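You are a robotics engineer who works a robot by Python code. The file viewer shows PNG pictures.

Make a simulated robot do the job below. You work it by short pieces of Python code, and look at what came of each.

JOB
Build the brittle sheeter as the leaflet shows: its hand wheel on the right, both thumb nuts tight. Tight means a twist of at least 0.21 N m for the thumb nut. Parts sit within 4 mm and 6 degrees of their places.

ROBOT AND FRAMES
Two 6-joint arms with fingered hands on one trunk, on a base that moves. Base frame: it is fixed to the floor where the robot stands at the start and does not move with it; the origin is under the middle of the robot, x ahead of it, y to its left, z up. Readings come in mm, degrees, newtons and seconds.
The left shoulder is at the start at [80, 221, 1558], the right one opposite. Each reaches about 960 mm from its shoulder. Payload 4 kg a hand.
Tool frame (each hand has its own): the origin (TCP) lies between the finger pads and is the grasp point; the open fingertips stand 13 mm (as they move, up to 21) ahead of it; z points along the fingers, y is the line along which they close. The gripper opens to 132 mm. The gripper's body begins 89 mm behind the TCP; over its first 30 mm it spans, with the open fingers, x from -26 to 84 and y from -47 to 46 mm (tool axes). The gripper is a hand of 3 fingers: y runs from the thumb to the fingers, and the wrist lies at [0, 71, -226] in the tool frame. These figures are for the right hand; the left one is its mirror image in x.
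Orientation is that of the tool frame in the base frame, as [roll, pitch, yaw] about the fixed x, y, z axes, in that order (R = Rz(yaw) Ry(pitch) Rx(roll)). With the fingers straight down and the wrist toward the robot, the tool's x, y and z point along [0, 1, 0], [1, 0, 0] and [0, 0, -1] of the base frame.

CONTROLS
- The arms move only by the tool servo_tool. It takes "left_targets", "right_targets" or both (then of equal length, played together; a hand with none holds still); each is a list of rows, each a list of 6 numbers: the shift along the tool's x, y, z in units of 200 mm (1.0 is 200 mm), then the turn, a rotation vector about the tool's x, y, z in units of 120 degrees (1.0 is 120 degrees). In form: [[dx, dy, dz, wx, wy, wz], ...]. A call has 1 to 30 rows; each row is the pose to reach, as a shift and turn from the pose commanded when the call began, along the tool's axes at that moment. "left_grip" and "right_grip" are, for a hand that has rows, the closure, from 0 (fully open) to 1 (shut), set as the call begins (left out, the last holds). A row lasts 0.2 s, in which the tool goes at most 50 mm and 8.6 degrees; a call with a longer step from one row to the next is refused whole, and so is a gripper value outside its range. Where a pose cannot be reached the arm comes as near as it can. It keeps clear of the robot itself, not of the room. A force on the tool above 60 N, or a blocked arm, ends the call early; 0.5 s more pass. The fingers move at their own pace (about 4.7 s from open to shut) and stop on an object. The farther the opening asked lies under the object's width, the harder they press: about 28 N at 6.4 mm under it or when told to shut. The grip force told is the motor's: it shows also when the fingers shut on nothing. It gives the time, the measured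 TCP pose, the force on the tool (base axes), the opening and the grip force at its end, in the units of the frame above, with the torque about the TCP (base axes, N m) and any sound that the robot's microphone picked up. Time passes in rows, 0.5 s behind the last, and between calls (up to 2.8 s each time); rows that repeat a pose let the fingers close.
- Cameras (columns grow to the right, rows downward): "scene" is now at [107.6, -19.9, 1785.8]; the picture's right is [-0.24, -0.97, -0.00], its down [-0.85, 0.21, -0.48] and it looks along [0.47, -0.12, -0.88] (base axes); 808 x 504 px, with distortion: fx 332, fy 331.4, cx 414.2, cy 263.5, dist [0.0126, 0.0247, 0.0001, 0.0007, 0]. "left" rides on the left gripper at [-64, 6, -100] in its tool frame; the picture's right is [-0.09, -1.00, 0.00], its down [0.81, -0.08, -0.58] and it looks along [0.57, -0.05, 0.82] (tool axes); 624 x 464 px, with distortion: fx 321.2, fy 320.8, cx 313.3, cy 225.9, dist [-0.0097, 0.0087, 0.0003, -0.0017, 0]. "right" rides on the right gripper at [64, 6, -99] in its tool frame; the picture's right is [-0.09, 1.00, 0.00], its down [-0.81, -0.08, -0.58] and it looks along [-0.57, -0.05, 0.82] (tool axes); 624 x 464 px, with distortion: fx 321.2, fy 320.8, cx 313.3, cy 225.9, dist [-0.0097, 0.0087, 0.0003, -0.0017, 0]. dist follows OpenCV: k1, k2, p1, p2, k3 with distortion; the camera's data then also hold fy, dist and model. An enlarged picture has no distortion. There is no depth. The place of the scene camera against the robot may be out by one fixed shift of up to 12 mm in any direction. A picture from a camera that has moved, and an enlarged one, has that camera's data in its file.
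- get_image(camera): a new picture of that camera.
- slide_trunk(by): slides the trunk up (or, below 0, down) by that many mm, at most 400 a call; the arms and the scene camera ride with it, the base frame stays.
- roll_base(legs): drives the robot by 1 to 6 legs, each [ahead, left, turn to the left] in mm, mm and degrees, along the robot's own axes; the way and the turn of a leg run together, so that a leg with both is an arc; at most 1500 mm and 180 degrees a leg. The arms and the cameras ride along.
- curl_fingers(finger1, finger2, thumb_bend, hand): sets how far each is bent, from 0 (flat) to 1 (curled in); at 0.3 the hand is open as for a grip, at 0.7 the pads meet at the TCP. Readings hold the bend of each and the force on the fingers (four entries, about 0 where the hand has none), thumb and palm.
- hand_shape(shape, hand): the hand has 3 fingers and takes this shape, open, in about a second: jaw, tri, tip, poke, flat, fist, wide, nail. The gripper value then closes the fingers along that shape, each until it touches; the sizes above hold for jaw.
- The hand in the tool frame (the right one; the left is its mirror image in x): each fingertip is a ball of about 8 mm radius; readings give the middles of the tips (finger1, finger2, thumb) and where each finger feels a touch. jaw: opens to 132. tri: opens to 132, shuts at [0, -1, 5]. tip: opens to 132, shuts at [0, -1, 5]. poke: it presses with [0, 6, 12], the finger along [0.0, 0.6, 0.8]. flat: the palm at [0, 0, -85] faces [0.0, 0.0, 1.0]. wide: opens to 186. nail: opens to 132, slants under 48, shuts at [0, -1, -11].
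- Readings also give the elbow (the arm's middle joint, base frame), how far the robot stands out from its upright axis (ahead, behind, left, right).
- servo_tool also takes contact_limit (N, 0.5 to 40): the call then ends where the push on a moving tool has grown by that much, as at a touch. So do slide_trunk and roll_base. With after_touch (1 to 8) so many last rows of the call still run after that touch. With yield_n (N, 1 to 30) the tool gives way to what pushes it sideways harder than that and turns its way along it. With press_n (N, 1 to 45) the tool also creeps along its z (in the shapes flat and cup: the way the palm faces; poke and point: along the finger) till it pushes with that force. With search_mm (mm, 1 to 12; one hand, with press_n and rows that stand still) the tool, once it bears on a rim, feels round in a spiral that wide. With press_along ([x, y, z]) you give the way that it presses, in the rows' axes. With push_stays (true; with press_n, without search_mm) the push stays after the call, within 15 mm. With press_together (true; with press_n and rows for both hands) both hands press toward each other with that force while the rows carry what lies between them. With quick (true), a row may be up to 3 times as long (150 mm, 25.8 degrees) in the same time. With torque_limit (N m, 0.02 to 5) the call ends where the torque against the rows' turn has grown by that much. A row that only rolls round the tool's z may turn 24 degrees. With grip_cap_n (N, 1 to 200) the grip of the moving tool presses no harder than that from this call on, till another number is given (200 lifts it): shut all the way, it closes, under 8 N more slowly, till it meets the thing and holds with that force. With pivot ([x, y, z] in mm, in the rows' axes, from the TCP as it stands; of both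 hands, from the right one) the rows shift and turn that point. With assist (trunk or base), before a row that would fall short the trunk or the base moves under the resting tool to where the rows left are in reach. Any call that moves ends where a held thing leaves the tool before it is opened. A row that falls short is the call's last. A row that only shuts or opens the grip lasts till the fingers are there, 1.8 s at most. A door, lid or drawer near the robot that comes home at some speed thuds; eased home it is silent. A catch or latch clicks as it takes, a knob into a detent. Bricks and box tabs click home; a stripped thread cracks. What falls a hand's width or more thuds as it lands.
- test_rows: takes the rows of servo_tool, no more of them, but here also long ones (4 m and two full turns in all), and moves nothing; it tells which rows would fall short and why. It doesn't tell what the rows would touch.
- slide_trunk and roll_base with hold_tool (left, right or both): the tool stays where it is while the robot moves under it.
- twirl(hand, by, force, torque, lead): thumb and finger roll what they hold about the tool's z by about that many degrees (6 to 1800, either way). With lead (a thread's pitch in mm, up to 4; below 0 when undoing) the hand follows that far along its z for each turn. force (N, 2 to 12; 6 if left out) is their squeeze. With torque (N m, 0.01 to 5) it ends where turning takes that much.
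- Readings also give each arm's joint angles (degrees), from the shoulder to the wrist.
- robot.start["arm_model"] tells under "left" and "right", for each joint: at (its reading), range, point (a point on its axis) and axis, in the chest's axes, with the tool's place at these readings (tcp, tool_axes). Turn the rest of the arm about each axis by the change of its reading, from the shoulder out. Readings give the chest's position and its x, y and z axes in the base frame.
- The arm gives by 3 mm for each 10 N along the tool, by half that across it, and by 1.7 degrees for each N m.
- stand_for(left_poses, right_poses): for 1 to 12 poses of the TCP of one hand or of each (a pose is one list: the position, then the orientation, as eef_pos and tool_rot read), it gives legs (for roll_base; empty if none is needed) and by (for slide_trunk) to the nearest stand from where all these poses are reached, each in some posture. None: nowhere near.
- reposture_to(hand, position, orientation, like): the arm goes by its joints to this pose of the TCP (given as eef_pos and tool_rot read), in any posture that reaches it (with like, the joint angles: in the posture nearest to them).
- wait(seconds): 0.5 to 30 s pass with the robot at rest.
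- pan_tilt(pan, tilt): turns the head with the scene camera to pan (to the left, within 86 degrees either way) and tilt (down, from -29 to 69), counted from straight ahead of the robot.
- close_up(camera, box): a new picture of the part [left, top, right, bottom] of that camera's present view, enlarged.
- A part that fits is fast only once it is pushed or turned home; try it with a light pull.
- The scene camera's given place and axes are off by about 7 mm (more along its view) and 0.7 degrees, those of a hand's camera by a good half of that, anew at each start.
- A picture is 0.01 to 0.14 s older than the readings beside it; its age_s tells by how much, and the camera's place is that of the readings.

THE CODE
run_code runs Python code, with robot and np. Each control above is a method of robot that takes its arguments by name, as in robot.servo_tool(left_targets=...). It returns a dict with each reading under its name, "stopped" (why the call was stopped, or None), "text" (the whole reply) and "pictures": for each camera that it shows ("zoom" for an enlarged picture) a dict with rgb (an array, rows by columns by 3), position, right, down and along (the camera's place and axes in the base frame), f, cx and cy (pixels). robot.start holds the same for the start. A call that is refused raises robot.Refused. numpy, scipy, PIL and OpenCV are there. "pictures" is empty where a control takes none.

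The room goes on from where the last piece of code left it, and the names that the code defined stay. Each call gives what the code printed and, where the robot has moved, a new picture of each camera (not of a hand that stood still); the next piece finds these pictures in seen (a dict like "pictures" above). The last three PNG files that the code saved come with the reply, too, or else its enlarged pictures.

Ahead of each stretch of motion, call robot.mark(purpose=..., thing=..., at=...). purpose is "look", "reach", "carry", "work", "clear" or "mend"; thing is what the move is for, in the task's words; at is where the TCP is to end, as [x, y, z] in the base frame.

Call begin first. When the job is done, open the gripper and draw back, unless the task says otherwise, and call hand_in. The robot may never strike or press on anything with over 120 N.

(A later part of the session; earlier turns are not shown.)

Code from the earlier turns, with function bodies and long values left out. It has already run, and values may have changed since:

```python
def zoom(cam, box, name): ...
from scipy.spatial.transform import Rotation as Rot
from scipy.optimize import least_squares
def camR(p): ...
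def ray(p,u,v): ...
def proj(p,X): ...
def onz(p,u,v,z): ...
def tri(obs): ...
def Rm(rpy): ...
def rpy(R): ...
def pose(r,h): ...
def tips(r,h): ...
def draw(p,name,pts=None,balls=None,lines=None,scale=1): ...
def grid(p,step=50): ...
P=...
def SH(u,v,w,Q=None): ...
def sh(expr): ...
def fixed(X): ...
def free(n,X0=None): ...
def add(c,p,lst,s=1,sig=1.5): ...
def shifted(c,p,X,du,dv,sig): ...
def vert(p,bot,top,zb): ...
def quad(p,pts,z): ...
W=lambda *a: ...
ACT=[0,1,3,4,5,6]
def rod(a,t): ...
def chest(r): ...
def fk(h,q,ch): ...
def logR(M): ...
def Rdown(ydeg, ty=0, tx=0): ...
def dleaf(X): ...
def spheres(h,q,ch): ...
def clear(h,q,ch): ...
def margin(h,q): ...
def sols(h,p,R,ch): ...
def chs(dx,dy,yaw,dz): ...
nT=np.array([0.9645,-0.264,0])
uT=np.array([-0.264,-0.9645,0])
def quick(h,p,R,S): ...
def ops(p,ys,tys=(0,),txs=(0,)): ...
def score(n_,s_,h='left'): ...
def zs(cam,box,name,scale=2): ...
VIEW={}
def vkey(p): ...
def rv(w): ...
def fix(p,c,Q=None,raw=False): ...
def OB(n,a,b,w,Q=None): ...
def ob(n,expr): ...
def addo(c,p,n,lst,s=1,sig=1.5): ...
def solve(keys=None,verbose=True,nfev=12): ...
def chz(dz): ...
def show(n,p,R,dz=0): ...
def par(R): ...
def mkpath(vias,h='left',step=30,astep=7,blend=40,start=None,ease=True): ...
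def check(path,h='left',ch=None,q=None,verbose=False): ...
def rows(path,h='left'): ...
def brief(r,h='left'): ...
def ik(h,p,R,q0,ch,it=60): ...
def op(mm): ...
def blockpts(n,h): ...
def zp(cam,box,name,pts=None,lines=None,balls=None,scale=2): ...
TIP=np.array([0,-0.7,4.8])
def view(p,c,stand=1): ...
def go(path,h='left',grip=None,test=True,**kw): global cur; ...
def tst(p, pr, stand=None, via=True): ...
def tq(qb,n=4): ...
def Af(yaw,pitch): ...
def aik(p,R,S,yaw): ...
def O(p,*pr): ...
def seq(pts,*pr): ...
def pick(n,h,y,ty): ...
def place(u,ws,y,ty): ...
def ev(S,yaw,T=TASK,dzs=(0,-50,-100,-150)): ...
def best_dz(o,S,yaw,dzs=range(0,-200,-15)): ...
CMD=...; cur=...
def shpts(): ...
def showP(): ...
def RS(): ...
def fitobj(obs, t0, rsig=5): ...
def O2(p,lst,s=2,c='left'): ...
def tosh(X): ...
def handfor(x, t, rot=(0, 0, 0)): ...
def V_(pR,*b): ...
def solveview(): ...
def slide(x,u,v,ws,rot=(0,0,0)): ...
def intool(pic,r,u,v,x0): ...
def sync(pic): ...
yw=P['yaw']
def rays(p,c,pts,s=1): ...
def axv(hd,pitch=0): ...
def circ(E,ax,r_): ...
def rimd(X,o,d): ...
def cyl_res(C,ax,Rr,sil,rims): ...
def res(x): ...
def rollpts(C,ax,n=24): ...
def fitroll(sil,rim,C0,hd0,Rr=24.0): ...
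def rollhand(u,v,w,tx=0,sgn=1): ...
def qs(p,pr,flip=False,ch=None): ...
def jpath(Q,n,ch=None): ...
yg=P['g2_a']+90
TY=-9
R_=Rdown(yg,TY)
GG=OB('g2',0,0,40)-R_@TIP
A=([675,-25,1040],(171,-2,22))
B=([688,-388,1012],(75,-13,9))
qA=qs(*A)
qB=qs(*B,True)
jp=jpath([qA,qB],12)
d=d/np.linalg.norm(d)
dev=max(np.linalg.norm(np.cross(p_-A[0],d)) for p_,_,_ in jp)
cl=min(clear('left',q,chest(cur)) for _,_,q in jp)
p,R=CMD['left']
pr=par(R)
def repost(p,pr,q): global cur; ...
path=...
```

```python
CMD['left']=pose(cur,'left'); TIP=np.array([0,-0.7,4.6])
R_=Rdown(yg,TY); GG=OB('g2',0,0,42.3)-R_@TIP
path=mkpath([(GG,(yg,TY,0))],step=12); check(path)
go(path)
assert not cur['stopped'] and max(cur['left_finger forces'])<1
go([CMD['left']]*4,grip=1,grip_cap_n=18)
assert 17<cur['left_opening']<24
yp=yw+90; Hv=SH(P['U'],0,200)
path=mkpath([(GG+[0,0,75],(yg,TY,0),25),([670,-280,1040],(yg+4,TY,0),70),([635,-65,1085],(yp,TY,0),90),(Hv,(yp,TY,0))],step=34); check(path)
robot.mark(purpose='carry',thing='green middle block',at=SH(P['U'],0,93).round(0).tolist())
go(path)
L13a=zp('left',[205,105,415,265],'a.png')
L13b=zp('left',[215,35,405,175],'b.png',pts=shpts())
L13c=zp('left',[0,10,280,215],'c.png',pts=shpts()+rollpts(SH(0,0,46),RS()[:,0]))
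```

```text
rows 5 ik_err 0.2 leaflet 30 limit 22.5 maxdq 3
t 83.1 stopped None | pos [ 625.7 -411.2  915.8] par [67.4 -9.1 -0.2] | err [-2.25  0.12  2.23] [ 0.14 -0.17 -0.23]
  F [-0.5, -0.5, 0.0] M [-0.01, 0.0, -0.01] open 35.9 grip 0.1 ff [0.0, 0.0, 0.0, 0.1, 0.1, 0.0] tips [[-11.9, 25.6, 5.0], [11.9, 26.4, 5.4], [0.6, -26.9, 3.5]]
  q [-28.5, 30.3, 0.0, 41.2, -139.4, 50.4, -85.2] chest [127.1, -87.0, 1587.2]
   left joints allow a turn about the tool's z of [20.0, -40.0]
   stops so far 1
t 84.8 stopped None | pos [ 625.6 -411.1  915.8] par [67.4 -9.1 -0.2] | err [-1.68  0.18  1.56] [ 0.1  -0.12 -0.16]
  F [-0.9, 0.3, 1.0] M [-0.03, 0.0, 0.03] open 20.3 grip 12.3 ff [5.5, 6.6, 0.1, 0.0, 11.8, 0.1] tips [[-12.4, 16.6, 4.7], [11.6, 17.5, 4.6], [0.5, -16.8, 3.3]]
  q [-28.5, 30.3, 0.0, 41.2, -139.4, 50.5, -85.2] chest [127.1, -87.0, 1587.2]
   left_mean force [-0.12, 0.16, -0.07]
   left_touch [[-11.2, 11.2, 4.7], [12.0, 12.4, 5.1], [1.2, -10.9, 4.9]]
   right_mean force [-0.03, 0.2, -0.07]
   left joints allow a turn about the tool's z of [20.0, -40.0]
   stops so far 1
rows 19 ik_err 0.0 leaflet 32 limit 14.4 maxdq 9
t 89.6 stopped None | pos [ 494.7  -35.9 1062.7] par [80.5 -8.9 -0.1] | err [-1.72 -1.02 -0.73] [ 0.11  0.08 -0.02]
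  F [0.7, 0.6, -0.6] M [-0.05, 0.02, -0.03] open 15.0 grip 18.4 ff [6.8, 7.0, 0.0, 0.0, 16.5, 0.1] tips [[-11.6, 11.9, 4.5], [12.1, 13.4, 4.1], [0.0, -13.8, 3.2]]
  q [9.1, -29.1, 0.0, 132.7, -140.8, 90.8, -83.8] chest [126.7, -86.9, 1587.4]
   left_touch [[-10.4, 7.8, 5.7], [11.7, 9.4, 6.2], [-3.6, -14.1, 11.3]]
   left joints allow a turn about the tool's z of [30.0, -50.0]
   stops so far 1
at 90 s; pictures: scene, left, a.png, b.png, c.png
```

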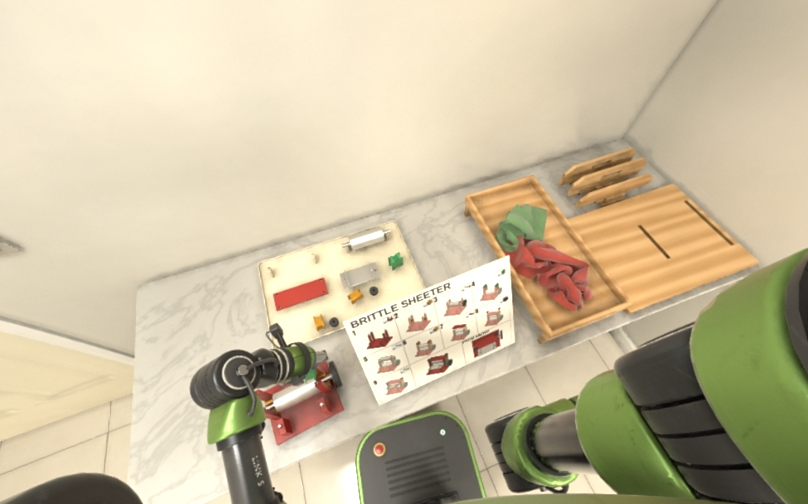

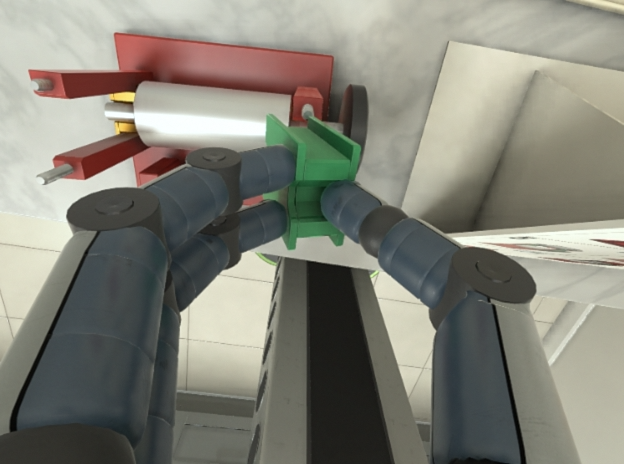

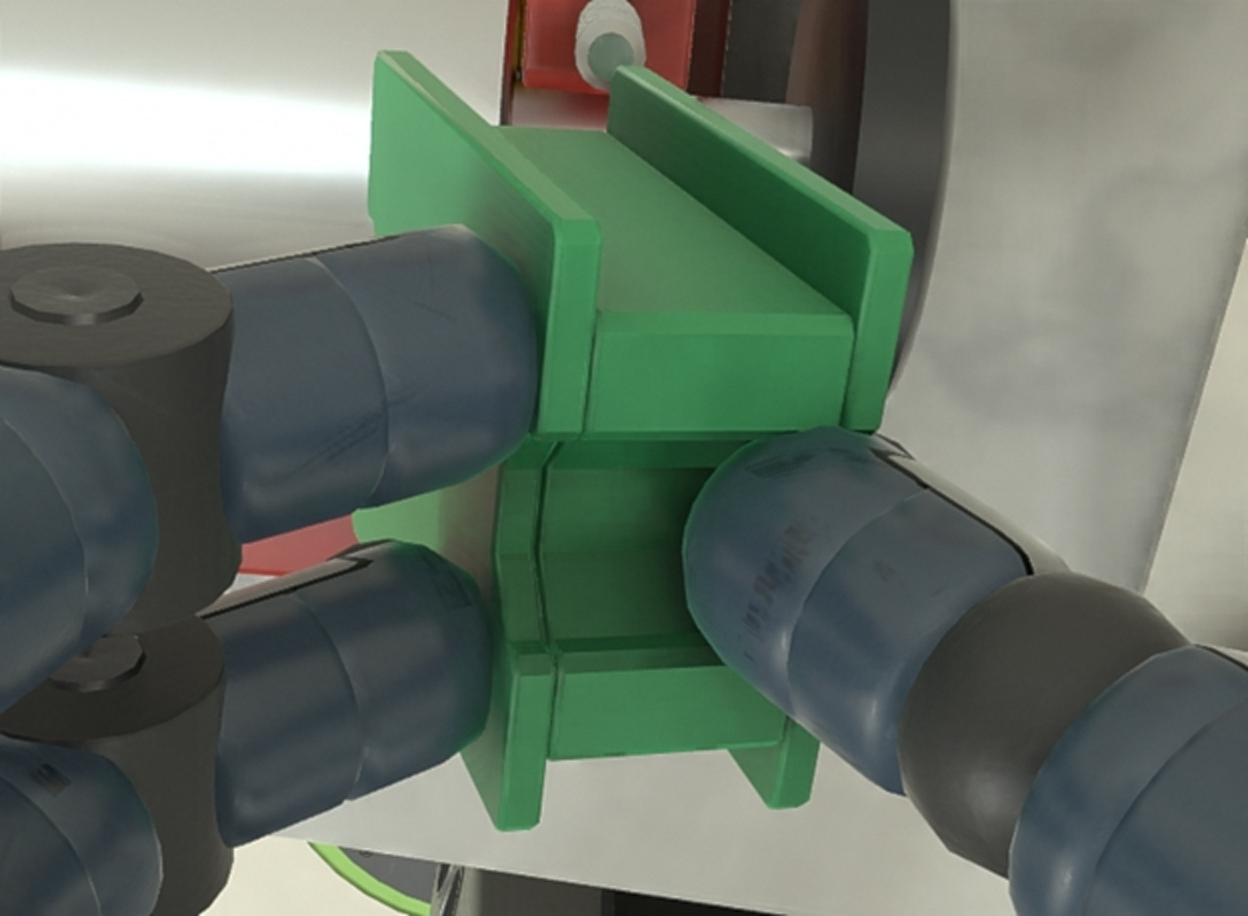

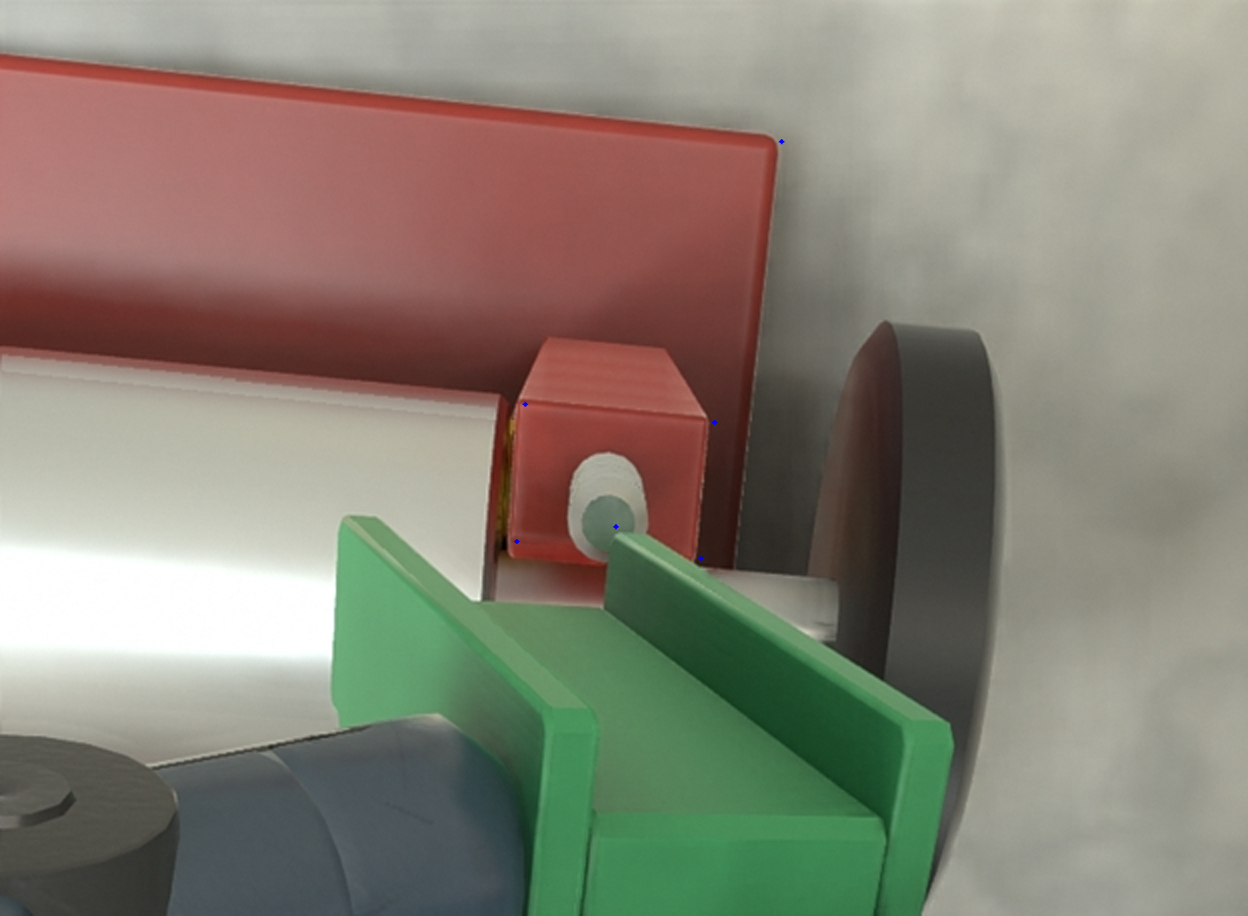

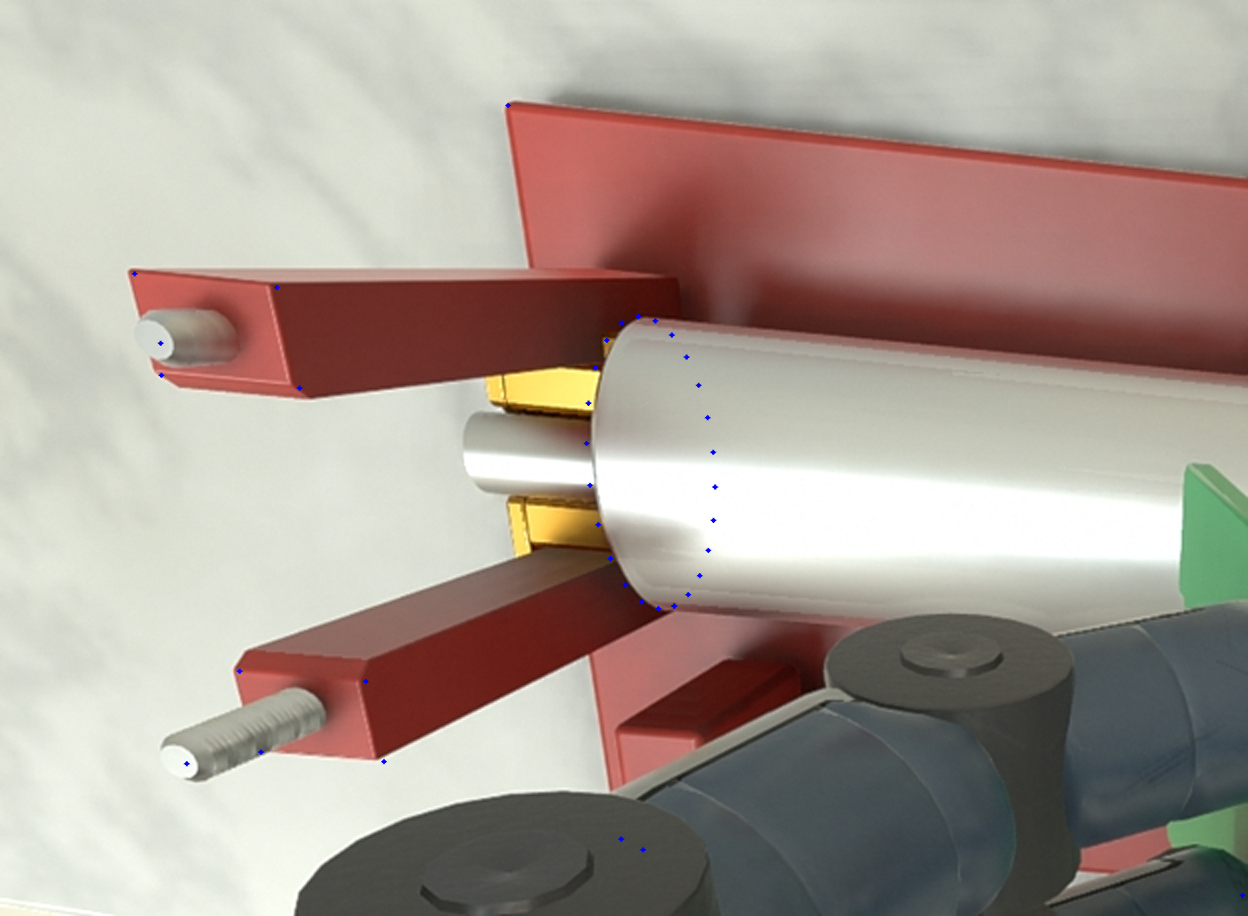

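```python
addo('left',L13b,None,[('U,Vp,Hs',608,522),('U-pw,Vo,H',518,398),('U+pw,Vo,H',708,417),('U-pw,Vc,H',508,537),('U-pw,Vo,hb',547,336),('U+pw,Vo,hb',667,348),('Bu,Bb,hb',778,137)],2,1.2)
addo('left',L13c,None,[('-U,-Vp,Hs',180,760),('-U,Vp,Hp',154,340),('-U+pw,Vo,H',271,285),('-U-pw,Vo,H',128,270),('-U+pw,Vc,H',293,385),('-U-pw,-Vc,H',233,668),('-U+pw,-Vc,H',359,678),('-U+pw,-Vo,H',378,760),('-U+pw,Vo,hb',678,277),('-Bu,Bb,hb',505,102)],2,1)
solveview()
L,Fm=P['L'],P['Fm']; h=P['hG']
x=fitobj(O2(L13a,[((-Fm,L,h),577,233),((Fm,L,h),889,243),((-Fm,-L,h),517,829),((Fm,-L,h),789,806),((-Fm,L,0),393,51),((Fm,L,0),631,66)]),[60,0,154],rsig=50)
for w in (145,126,46):
    p_,R2=handfor(x,(P['U'],0,w)); print(w,tosh(p_),par(R2),[tosh(p_+R2@t).round(1).tolist() for t in np.array(cur['left_fingertips'])])
path=mkpath([V_(handfor(x,(P['U'],0,149)),8),V_(handfor(x,(P['U'],0,126)))],step=10,astep=4); check(path+[handfor(x,(P['U'],0,46))],verbose=True)
print(robot.test_rows(left_targets=rows(path+[handfor(x,(P['U'],0,46))]))['text'])
```

```text
x0=507.70 y0=32.10 z0=863.43 yaw=-9.56 U=67.92 pw=7.87 Vi=15.90 hs=19.93 H=123.46 Hp=132.74 Hs=145.60 left_t0=1.94 left_r0=0.13 left_t1=4.95 left_r1=0.31 left_t2=0.31 left_r2=0.09 tt=3.30
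view v14 [-0.37 -0.55 -0.05  0.01  0.02 -0.01]
res [[-0.1, -0.3], [-0.1, 0.6], [-0.2, 0.3], [0.8, -0.1], [0.0, 0.1], [0.3, -0.0], [-0.5, 0.3], [0.1, 0.4], [-0.2, -0.2], [-0.5, -0.6], [-0.2, 0.0], [0.0, -0.2], [0.3, 0.2], [0.5, 0.3], [0.2, -0.6], [0.7, 0.0], [-0.6, 0.2]]
obj [ 59.58   1.57 150.47   3.23  17.93  -0.86] sd [0.13 0.13 0.29 0.16 0.17 0.17] res [-0.2  0.5  0.6 -0.7  0.3  0.3 -1.  -0.2  0.1  0.5  0.1 -0.2]
145 [ 61.32   0.49 194.6 ] [83.62 -5.2  17.94] [[50.7, 12.2, 187.7], [50.5, -11.5, 185.5], [75.4, 1.2, 195.8]]
126 [ 61.32   0.49 175.6 ] [83.62 -5.2  17.94] [[50.7, 12.2, 168.7], [50.5, -11.5, 166.5], [75.4, 1.2, 176.8]]
46 [61.32  0.49 95.6 ] [83.62 -5.2  17.94] [[50.7, 12.2, 88.7], [50.5, -11.5, 86.5], [75.4, 1.2, 96.8]]
0 [ 496.  -35. 1063.] [81. -9.  1.] [  11.  -29.  132. -139.   92.  -84.] e=0.2 cl=70
1 [ 496.  -34. 1063.] [81. -8.  4.] [  14.  -28.  131. -136.   93.  -86.] e=0.0 cl=74
2 [ 497.  -32. 1063.] [82. -7.  7.] [  18.  -28.  130. -132.   96.  -88.] e=0.0 cl=78
3 [ 497.  -31. 1062.] [82. -7. 11.] [  22.  -27.  129. -128.   98.  -90.] e=0.0 cl=82
4 [ 498.  -30. 1062.] [83. -6. 14.] [  25.  -27.  127. -125.  100.  -91.] e=0.0 cl=86
5 [ 498.  -29. 1059.] [84. -5. 18.] [  29.  -26.  125. -121.  102.  -93.] e=0.0 cl=90
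6 [ 498.  -28. 1050.] [84. -5. 18.] [  29.  -26.  124. -121.  102.  -94.] e=0.2 cl=89
7 [ 498.  -28. 1043.] [84. -5. 18.] [  29.  -26.  123. -121.  101.  -95.] e=0.1 cl=88
8 [ 498.  -28. 1039.] [84. -5. 18.] [  29.  -26.  122. -122.  101.  -96.] e=0.0 cl=88
9 [498. -28. 959.] [84. -5. 18.] [  29.  -25.  108. -123.   94. -107.] e=0.0 cl=86
rows 10 ik_err 0.2 leaflet 70 limit 12.8 maxdq 14
left hand would fall short: row 4, 5, 6, 7, 8, 9, 10 (row 4: the arm would meet the robot's body; short by 1.0 mm and 3.0 degrees; another posture of the arm reaches the last pose; with assist the robot looks for a place from which the rows are in reach)
left fingertips at the last pose, as now bent (base frame): [[511.0, -18.0, 952.0], [488.0, -14.0, 949.0], [496.0, -41.0, 960.0]]
at 90 s; pictures: scene
```

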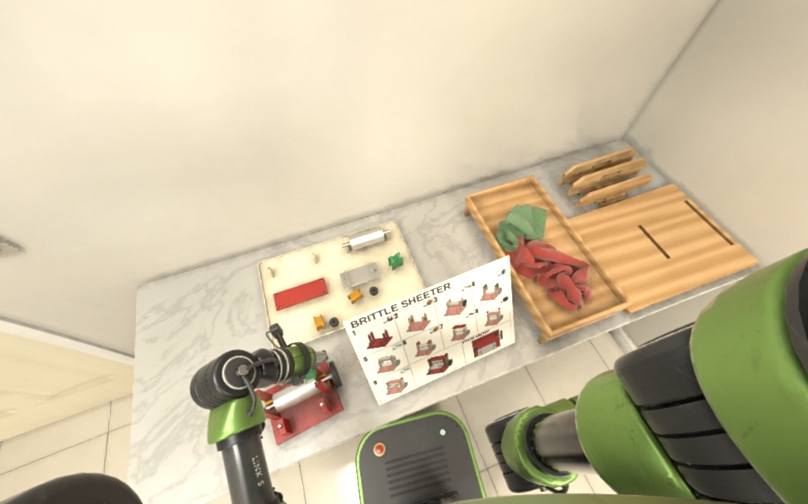

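```python
for rot in [(-0.5,0,0),(-1,0,0),(-1.5,0,0),(-2,0,0),(-3,0,0),(-1,-1,0),(-1,-2,0)]:
    path=[handfor(x,(P['U'],0,w),rot) for w in (150,126,100,75,46)]
    path=[handfor(x,(64,0,150),(-2,9,0))]+path
    print(rot,robot.test_rows(left_targets=rows(path))['text'].split('\n')[0][:150])
```

```text
(-0.5, 0, 0) left hand would fall short: row 2, 3, 4, 5, 6 (row 2: the arm would meet the robot's body; short by 4.0 mm and 8.0 degrees; another posture of the arm
(-1, 0, 0) left hand would fall short: row 2, 3, 4, 5, 6 (row 2: the arm would meet the robot's body; short by 4.0 mm and 8.0 degrees; another posture of the arm
(-1.5, 0, 0) left hand would fall short: row 2, 3, 4, 5, 6 (row 2: the arm would meet the robot's body; short by 4.0 mm and 8.0 degrees; another posture of the arm
(-2, 0, 0) left hand would fall short: row 2, 3, 4, 5, 6 (row 2: the arm would meet the robot's body; short by 4.0 mm and 8.0 degrees; another posture of the arm
(-3, 0, 0) left hand would fall short: row 2 (row 2: the arm would meet the robot's body; short by 4.0 mm and 8.0 degrees; another posture of the arm reaches the
(-1, -1, 0) left hand would fall short: row 2, 3, 4, 5, 6 (row 2: the arm would meet the robot's body; short by 5.0 mm and 9.0 degrees; another posture of the arm
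(-1, -2, 0) left hand would fall short: row 2, 3, 4, 5, 6 (row 2: the arm would meet the robot's body; short by 6.0 mm and 10.0 degrees; another posture of the ar
at 90 s; pictures: scene
```

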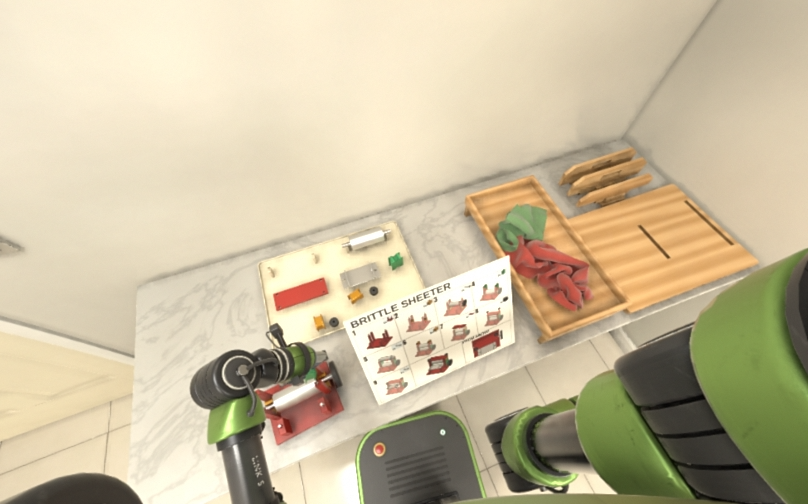

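```python
pm,Rm_=pose(cur,'left'); n=VIEW[vkey(L13a)][0]
pt=pm+[P[f'{n}_t{i}'] for i in range(3)]; Rt=rv([P[f'{n}_r{i}'] for i in range(3)])@Rm_
HELD=(Rt.T@(SH(*x[:3])-pt), Rt.T@RS()@rv(x[3:]))
def held_hand(t,rot=(0,0,0)):
    R=RS()@rv(rot)@HELD[1].T; return SH(*t)-R@HELD[0],R
c0=np.r_[cur['robot x, y, heading'][:2],0]; h0=cur['robot x, y, heading'][2]; S=fk('left',cur['left_joint angles'],chest(cur))[2][1]
S2=c0+rv([0,0,h0+3])@[5,4,0]+rv([0,0,6])@(S-c0); print(S2@nT,S2@uT)
for w in (155,126,46): print(aik(*held_hand((P['U'],0,w)),S2,h0+6))
robot.mark(purpose='mend',thing='green middle block',at=held_hand((P['U'],0,150))[0].round(0).tolist())
cur=robot.roll_base(legs=[[5,4,6]]); CMD={h_:pose(cur,h_) for h_ in CMD}; brief(cur); print(cur['robot x, y, heading'],cur['right_eef_pos'])
```

```text
233.07423398157775 -173.48264601903855
(array([ 17.56, -24.1 ,   0.  , 125.55,  59.03, -99.29,  91.72]), np.float64(116.37446064610248), np.float64(1.3493975576456378))
(array([ 17.56, -24.32,   0.  , 120.86,  58.44, -96.74,  87.48]), np.float64(109.15886833994514), np.float64(1.0159626458724063))
(array([ 17.56, -22.97,   0.  , 106.54,  57.8 , -89.87,  76.45]), np.float64(98.30232913118542), np.float64(3.0421252445603955))
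t 92.4 stopped stopped in leg 1: the robot was blocked (the scanner: something stands in the base's way); the commanded pose is now the measured one | pos [ 494.1  -18.5 1061.9] par [83.2 -9.1  0.1] | err [0. 0. 0.] [0. 0. 0.]
  F [-0.8, -0.4, -0.5] M [0.03, 0.04, -0.01] open 15.0 grip 17.5 ff [6.9, 7.0, 0.0, 0.1, 16.7, 0.0] tips [[-11.6, 11.9, 4.5], [12.1, 13.4, 4.1], [0.0, -13.8, 3.2]]
  q [8.9, -29.1, 0.0, 132.7, -140.8, 90.7, -83.7] chest [128.6, -85.8, 1586.8]
   left_touch [[-11.7, 6.8, 6.8], [12.0, 9.4, 6.1], [-4.2, -14.5, 11.2]]
   stops so far 2
   stopped in leg 1 the robot was blocked (the scanner: something stands in the base's way); the commanded pose is now the measured one
[126.4, -86.0, -20.3] [-13.4, -588.5, 970.3]
at 92 s; pictures: scene, right, left
```

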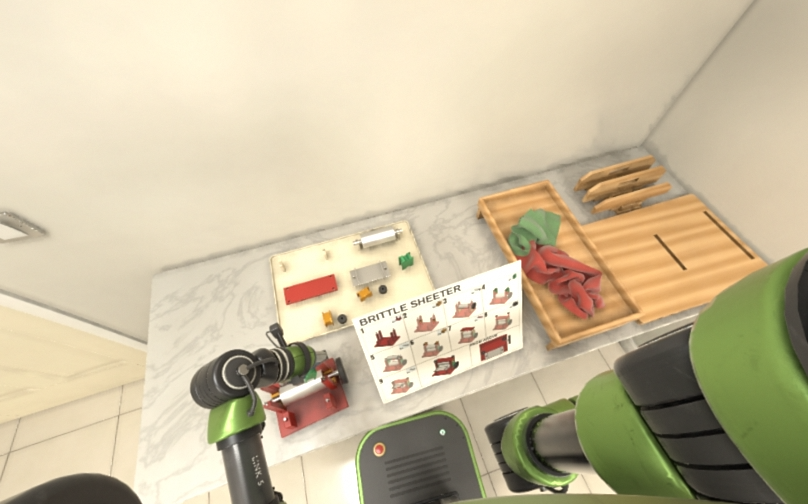

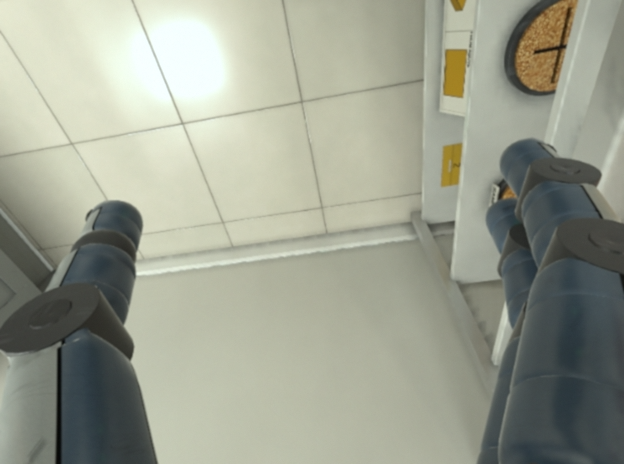

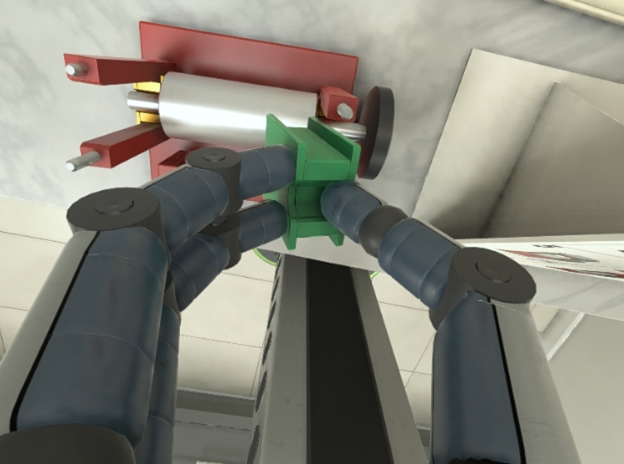

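```python
def tpath(rot=(0,0,0)): return [held_hand((55,0,152),(0,9,0))]+[held_hand((P['U'],0,w),rot) for w in (152,126,100,75,46)]
for rot in [(0,0,0),(-0.5,0,0),(-1,0,0),(-1.5,0,0)]:
    print(rot,robot.test_rows(left_targets=rows(tpath(rot)))['text'].split('\n')[0][:150])
```

```text
(0, 0, 0) left hand would fall short: row 2, 3, 4, 5, 6 (row 2: the arm would meet the robot's body; short by 3.0 mm and 4.0 degrees; another posture of the arm
(-0.5, 0, 0) left hand would fall short: row 2, 3, 4, 5, 6 (row 2: the arm would meet the robot's body; short by 3.0 mm and 4.0 degrees; another posture of the arm
(-1, 0, 0) every row is in reach
(-1.5, 0, 0) every row is in reach
at 92 s; pictures: scene
```

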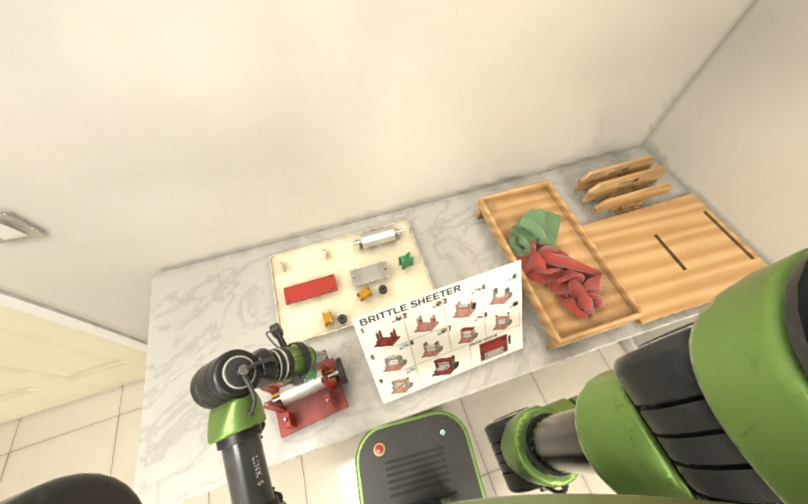

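```python
ROT=(-1.5,0,0)
path=mkpath([V_(held_hand((P['U']-4,-0.5,153),(-1.5,4,0)),8),V_(held_hand((P['U'],-0.5,148),ROT))],step=10,astep=4); check(path)
go(path)
L14a=zp('left',[205,105,415,265],'a.png')
L14b=zp('left',[170,35,360,175],'b.png',pts=shpts())
L14c=zp('left',[0,0,280,205],'c.png',pts=shpts())
```

```text
rows 7 ik_err 0.2 leaflet 85 limit 13.7 maxdq 4
t 94.3 stopped None | pos [ 497.8  -28.8 1061.9] par [83.5 -3.4 17.8] | err [0.24 0.92 0.83] [ 0.01  0.23 -0.06]
  F [-0.2, 0.0, -0.4] M [0.01, 0.01, 0.02] open 14.9 grip 18.1 ff [7.0, 7.1, 0.1, 0.0, 17.1, 0.0] tips [[-11.8, 13.0, 2.6], [12.4, 13.6, 5.5], [0.0, -13.8, 3.2]]
  q [23.8, -24.5, 0.0, 124.8, -120.9, 102.0, -89.3] chest [128.9, -85.8, 1586.8]
   left_touch [[-10.7, 7.0, 5.6], [11.9, 8.6, 6.8], [-3.8, -14.2, 10.3]]
   left joints allow a turn about the tool's z of [20.0, 0.0]
   stops so far 2
at 94 s; pictures: scene, left, a.png, b.png, c.png
```

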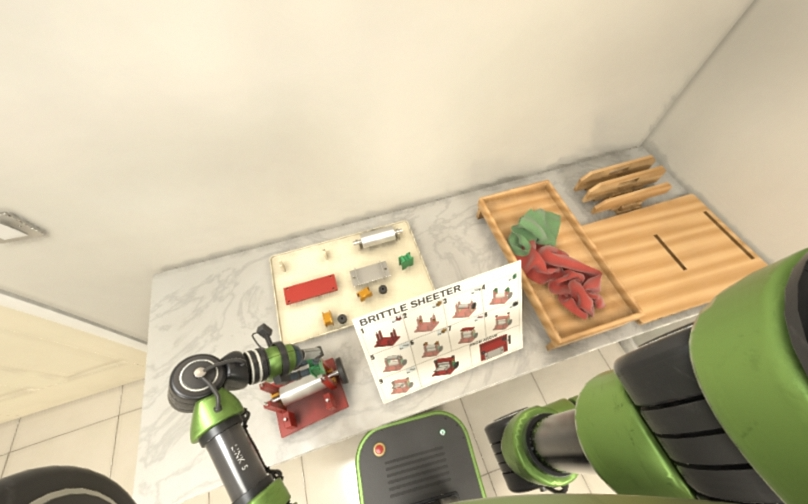

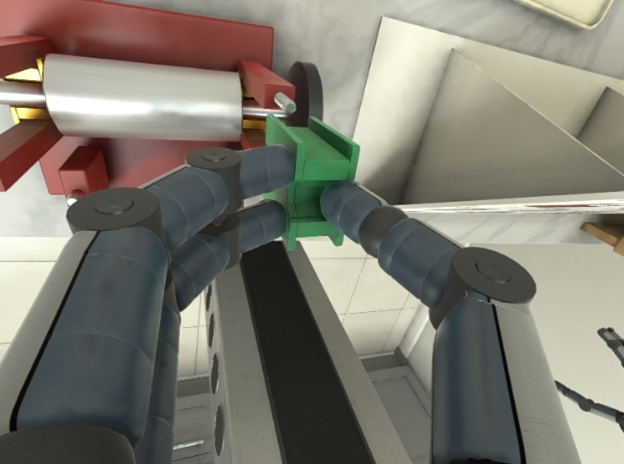

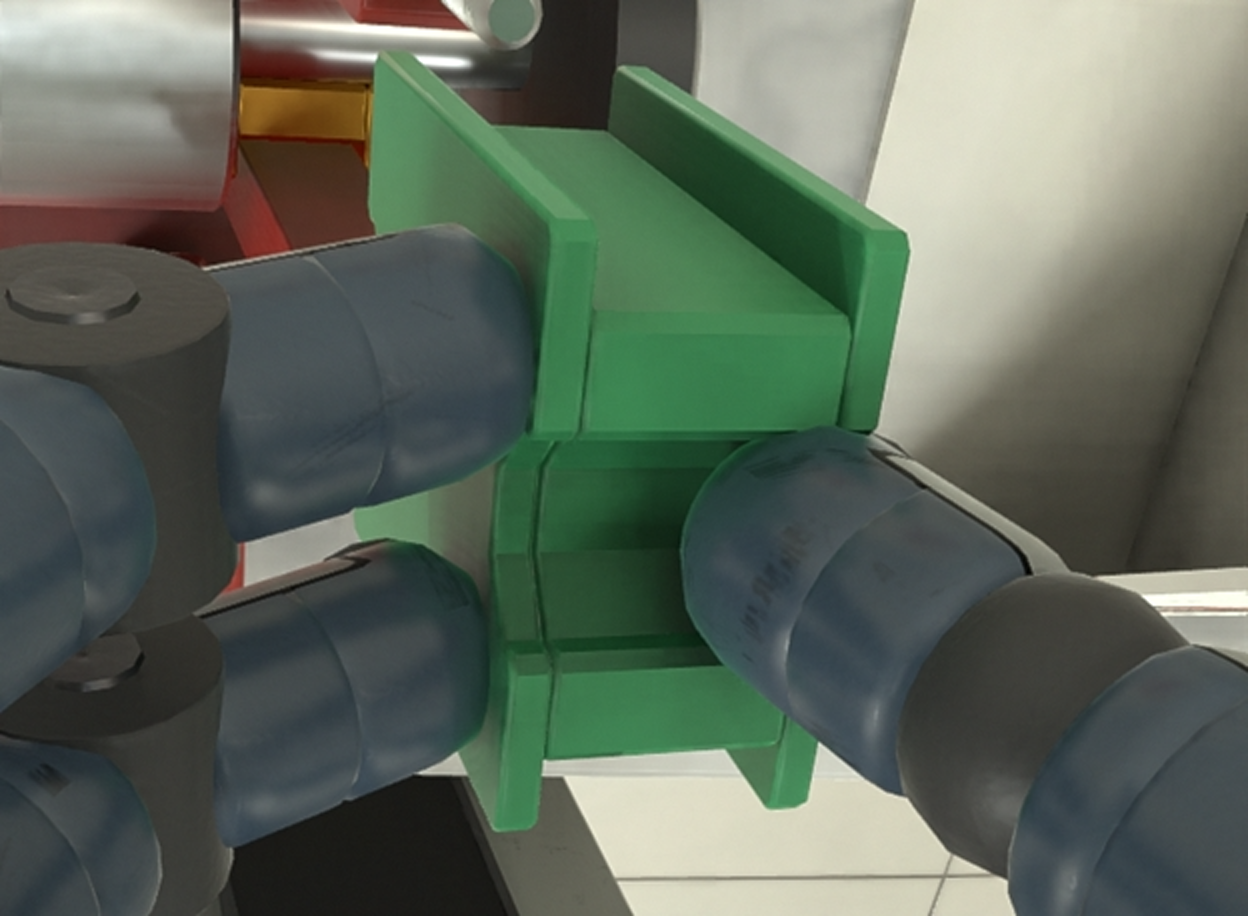

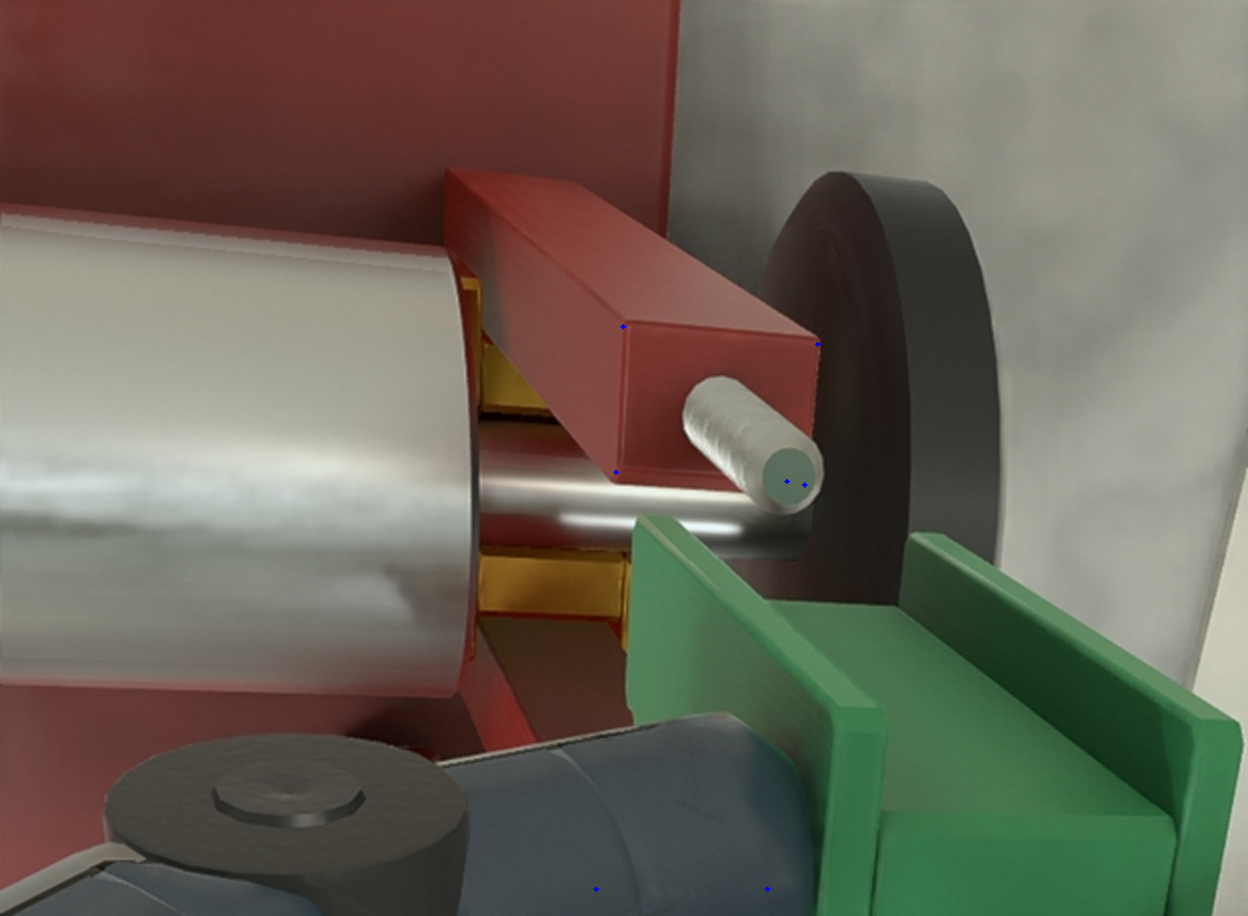

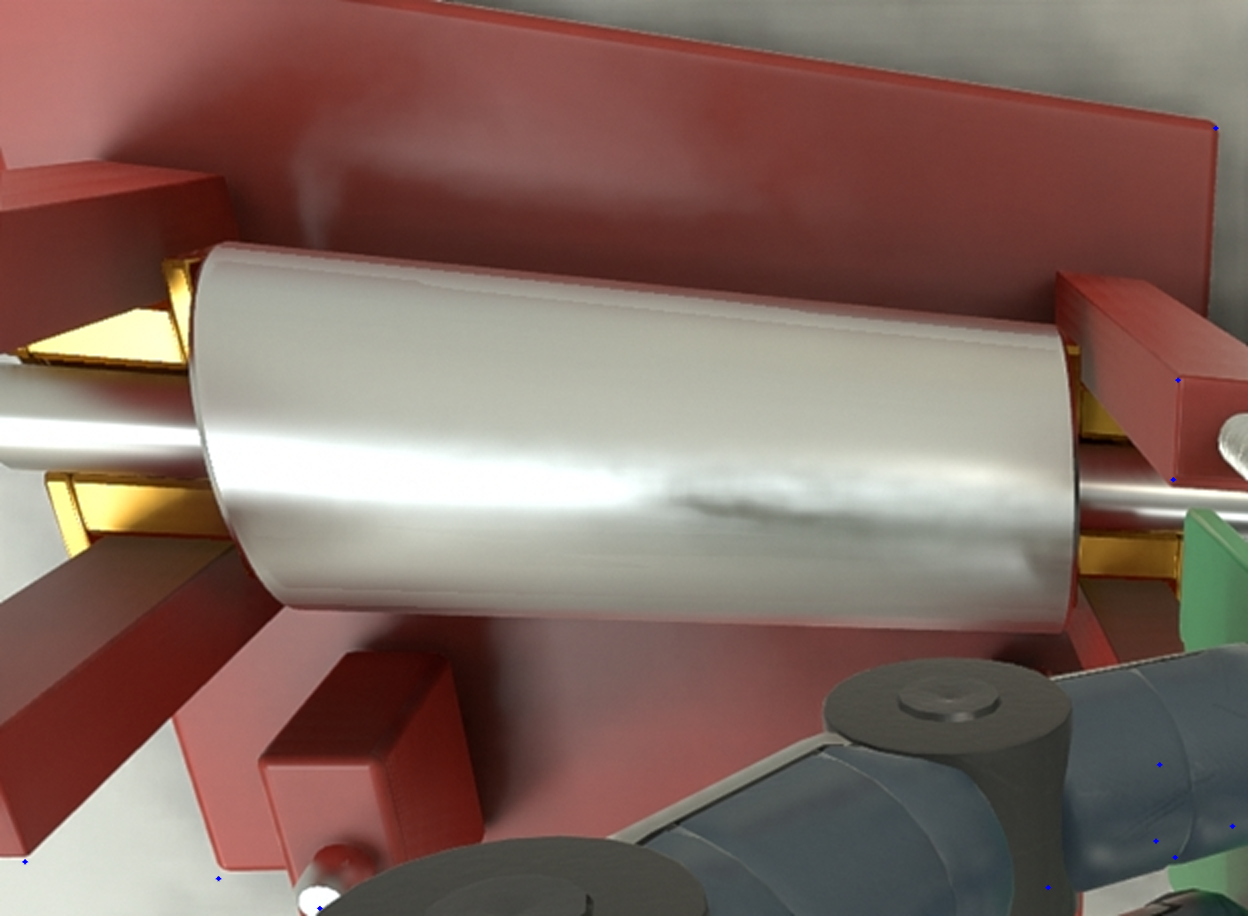

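```python
addo('left',L14b,None,[('U,Vp,Hs',789,476),('U-pw,Vo,H',625,321),('U+pw,Vo,H',820,338),('U-pw,Vc,H',618,468),('U-pw,Vo,hb',446,168),('U+pw,Vo,hb',576,182)],2,1.2)
addo('left',L14c,None,[('-U+pw,-Vo,H',24,855),('-U+pw,Vo,hb',224,177),('-Bu,Bf,hb',220,871),('Bu,Bb,hb',1217,123),('-Us,Vs,Hsp',319,901)],2,1)
solveview()
x=fitobj(O2(L14a,[((-Fm,L,h),573,233),((Fm,L,h),885,243),((-Fm,-L,h),513,830),((Fm,-L,h),785,807),((-Fm,L,0),394,52),((Fm,L,0),632,66)]),[68,0,148],rsig=50)
sil=rays(L14c,'left',[(240,242),(1040,323),(300,608),(1050,633)],2); rl=rays(L14c,'left',[(201,280),(194,350),(205,440),(235,535)],2); rr_=rays(L14b,'left',[(457,290),(469,400),(471,500),(466,630)],2)
r=least_squares(lambda y: cyl_res(SH(*y[:3]),RS()[:,0],24,sil,[(y[3],24,rr_),(-y[3],24,rl)]),[0,0,46,54]); print('roller',r.x,r.fun.round(1))
path=mkpath([V_(handfor(x,(P['U']+0.2,-0.4,140),ROT)),V_(handfor(x,(P['U']+0.2,-0.4,126),ROT))],step=10)
go(path)
L15a=zp('left',[190,35,410,265],'a.png',pts=shpts())
```

```text
x0=507.70 y0=32.10 z0=863.43 yaw=-9.56 U=67.92 pw=7.87 Vi=15.90 hs=19.93 H=123.46 Hp=132.74 Hs=145.60 left_t0=1.94 left_r0=0.13 left_t1=4.95 left_r1=0.31 left_t2=0.31 left_r2=0.09 tt=3.30
view v15 [-0.31  0.04  0.11  0.12  0.04  0.09]
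res [[-0.2, -0.2], [0.0, -0.1], [-0.2, 0.5], [-0.1, -0.7], [-0.4, -0.6], [0.2, -0.0], [0.6, -0.1], [-0.5, -1.1], [-0.4, 1.2], [0.5, 0.9], [0.6, 0.9]]
obj [ 67.97  -1.07 148.78  -1.86  -0.24   0.22] sd [0.16 0.14 0.27 0.15 0.17 0.18] res [-0.5  0.4  0.8 -0.4  0.2 -0.2 -0.6 -0.1 -0.1  0.1  0.   0.1]
roller [ 1.83 -0.56 44.82 54.23] [-0.   0.1 -0.1  0.1 -0.   0.  -0.   0.   0.2  0.  -0.1 -0.1]
t 95.5 stopped None | pos [ 498.2  -28.9 1038.5] par [83.6 -4.1 17.6] | err [ 0.25  0.96 -0.08] [-0.06 -0.16  0.3 ]
  F [0.3, 0.6, -1.1] M [-0.01, -0.02, 0.02] open 14.9 grip 18.6 ff [7.0, 7.2, 0.0, 0.0, 17.0, 0.0] tips [[-11.8, 13.0, 2.6], [12.4, 13.6, 5.5], [0.0, -13.8, 3.2]]
  q [23.6, -24.9, 0.0, 121.4, -121.8, 99.5, -93.2] chest [128.8, -85.8, 1586.8]
   left_touch [[-10.9, 6.9, 5.9], [12.0, 9.0, 5.2], [-4.4, -13.7, 11.0]]
   left joints allow a turn about the tool's z of [20.0, 0.0]
   stops so far 2
at 96 s; pictures: scene, left, a.png
```

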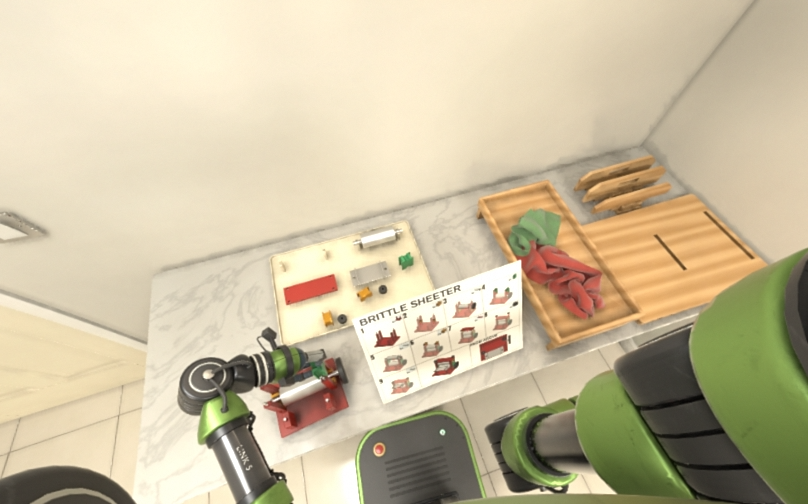

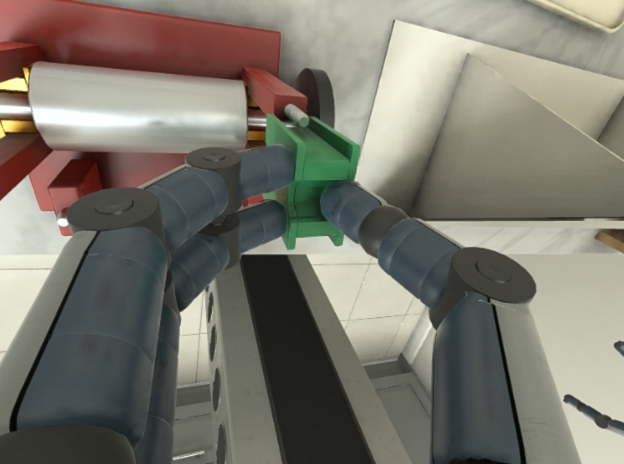

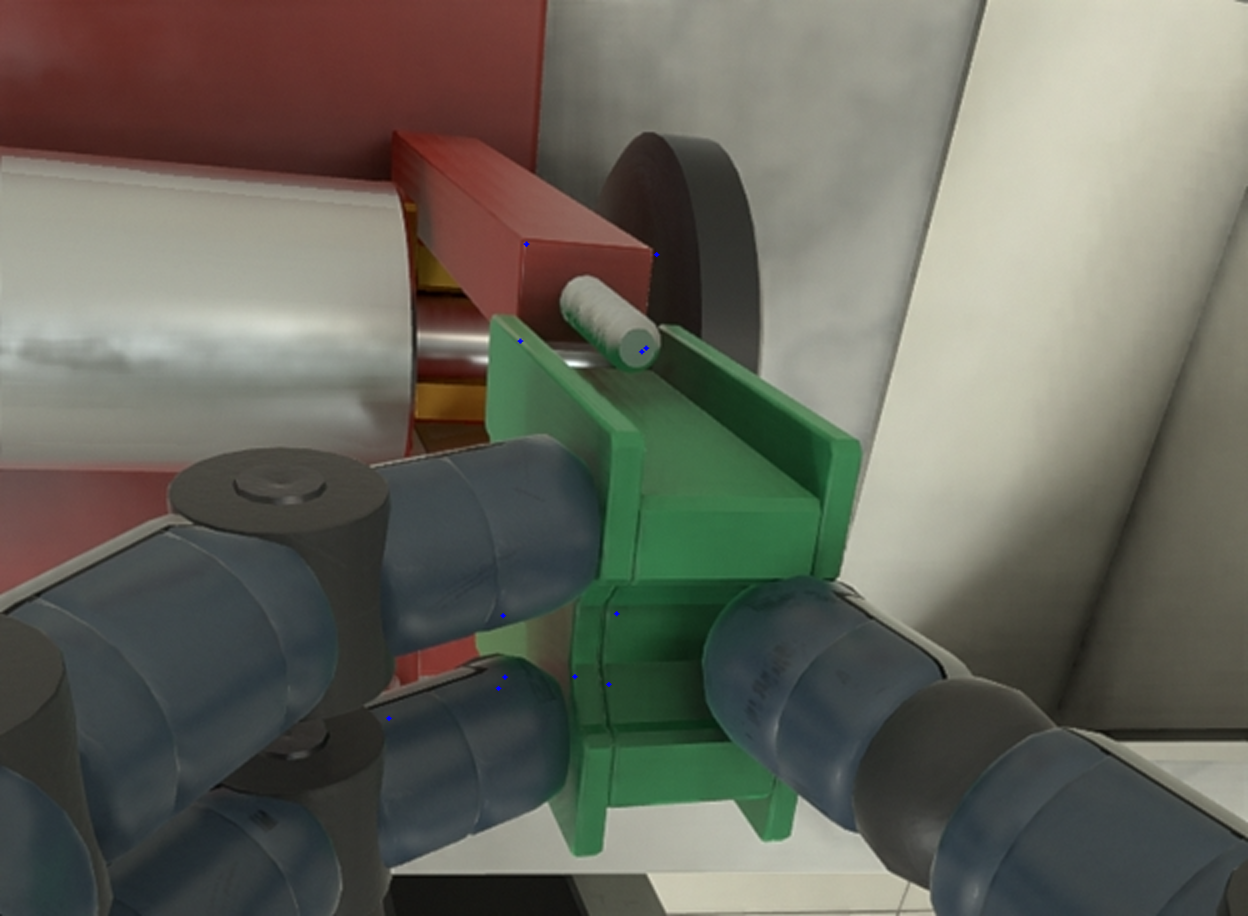

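```python
addo('left',L15a,None,[('U,Vp,Hs',637,348),('U-pw,Vo,H',523,239),('U+pw,Vo,H',653,250),('U-pw,Vo,hb',394,130),('U+pw,Vo,hb',476,139)],2,1)
solveview()
x=fitobj(O2(L15a,[((-Fm,L,h),627,441),((Fm,L,h),845,448),((-Fm,-L,h),588,855),((Fm,-L,h),776,840),((-Fm,L,0),503,316),((Fm,L,0),669,325)]),[68,0,126],rsig=50)
if abs(x[0]-P['U'])<1 and abs(x[1])<1.5:
    robot.mark(purpose='carry',thing='green middle block',at=handfor(x,(P['U'],0,46))[0].round(0).tolist())
    path=slide(x,P['U']+0.1,-0.3,[125,123,121,118.5,116,112,107,102,97,92,87,82],ROT)+slide(x,P['U']+0.7,-0.4,[77,73,70,68,66,62,57,52,49,47,45.5],(-1.2,0,0))
    go(path,contact_limit=4)
```

```text
x0=507.70 y0=32.10 z0=863.43 yaw=-9.56 U=67.92 pw=7.87 Vi=15.90 hs=19.93 H=123.46 Hp=132.74 Hs=145.60 left_t0=1.94 left_r0=0.13 left_t1=4.95 left_r1=0.31 left_t2=0.31 left_r2=0.09 tt=3.30
view v16 [-0.41 -0.34  0.15 -0.01  0.03 -0.  ]
res [[0.3, -0.4], [-0.3, 0.2], [-0.1, 0.1], [-0.6, 0.1], [0.9, 0.2]]
obj [ 68.02   0.07 126.46  -1.27  -0.08   0.37] sd [0.22 0.2  0.39 0.22 0.24 0.25] res [-0.   0.4  0.3 -0.5 -0.1  0.3 -0.3 -0.3  0.2  0.  -0.1  0.1]
t 100.8 stopped stopped in row 23 (left hand): the force on the tool changed by as much as was asked; the commanded pose now lies on the row's line, as far along as the tool got | pos [495.6 -27.7 960.6] par [83.1 -4.2 17.6] | err [-1.82  2.45  3.  ] [-0.12 -0.13  0.08]
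  F [0.4, -0.3, 0.8] M [0.0, -0.05, -0.01] open 14.9 grip 18.0 ff [8.0, 6.8, 0.1, 0.0, 17.2, 0.1] tips [[-11.8, 13.0, 2.6], [12.4, 13.6, 5.5], [0.7, -12.8, 1.7]]
  q [23.4, -23.7, 0.0, 107.4, -123.0, 92.8, -104.3] chest [129.0, -85.8, 1586.8]
   left_touch [[-11.3, 8.5, 6.1], [12.2, 8.9, 6.5], [-3.2, -13.9, 12.3]]
   left joints allow a turn about the tool's z of [40.0, 0.0]
   stops so far 2
   stopped in row 23 (left hand) the force on the tool changed by as much as was asked; the commanded pose now lies on the row's line, as far along as the tool got
at 101 s; pictures: scene, left
```

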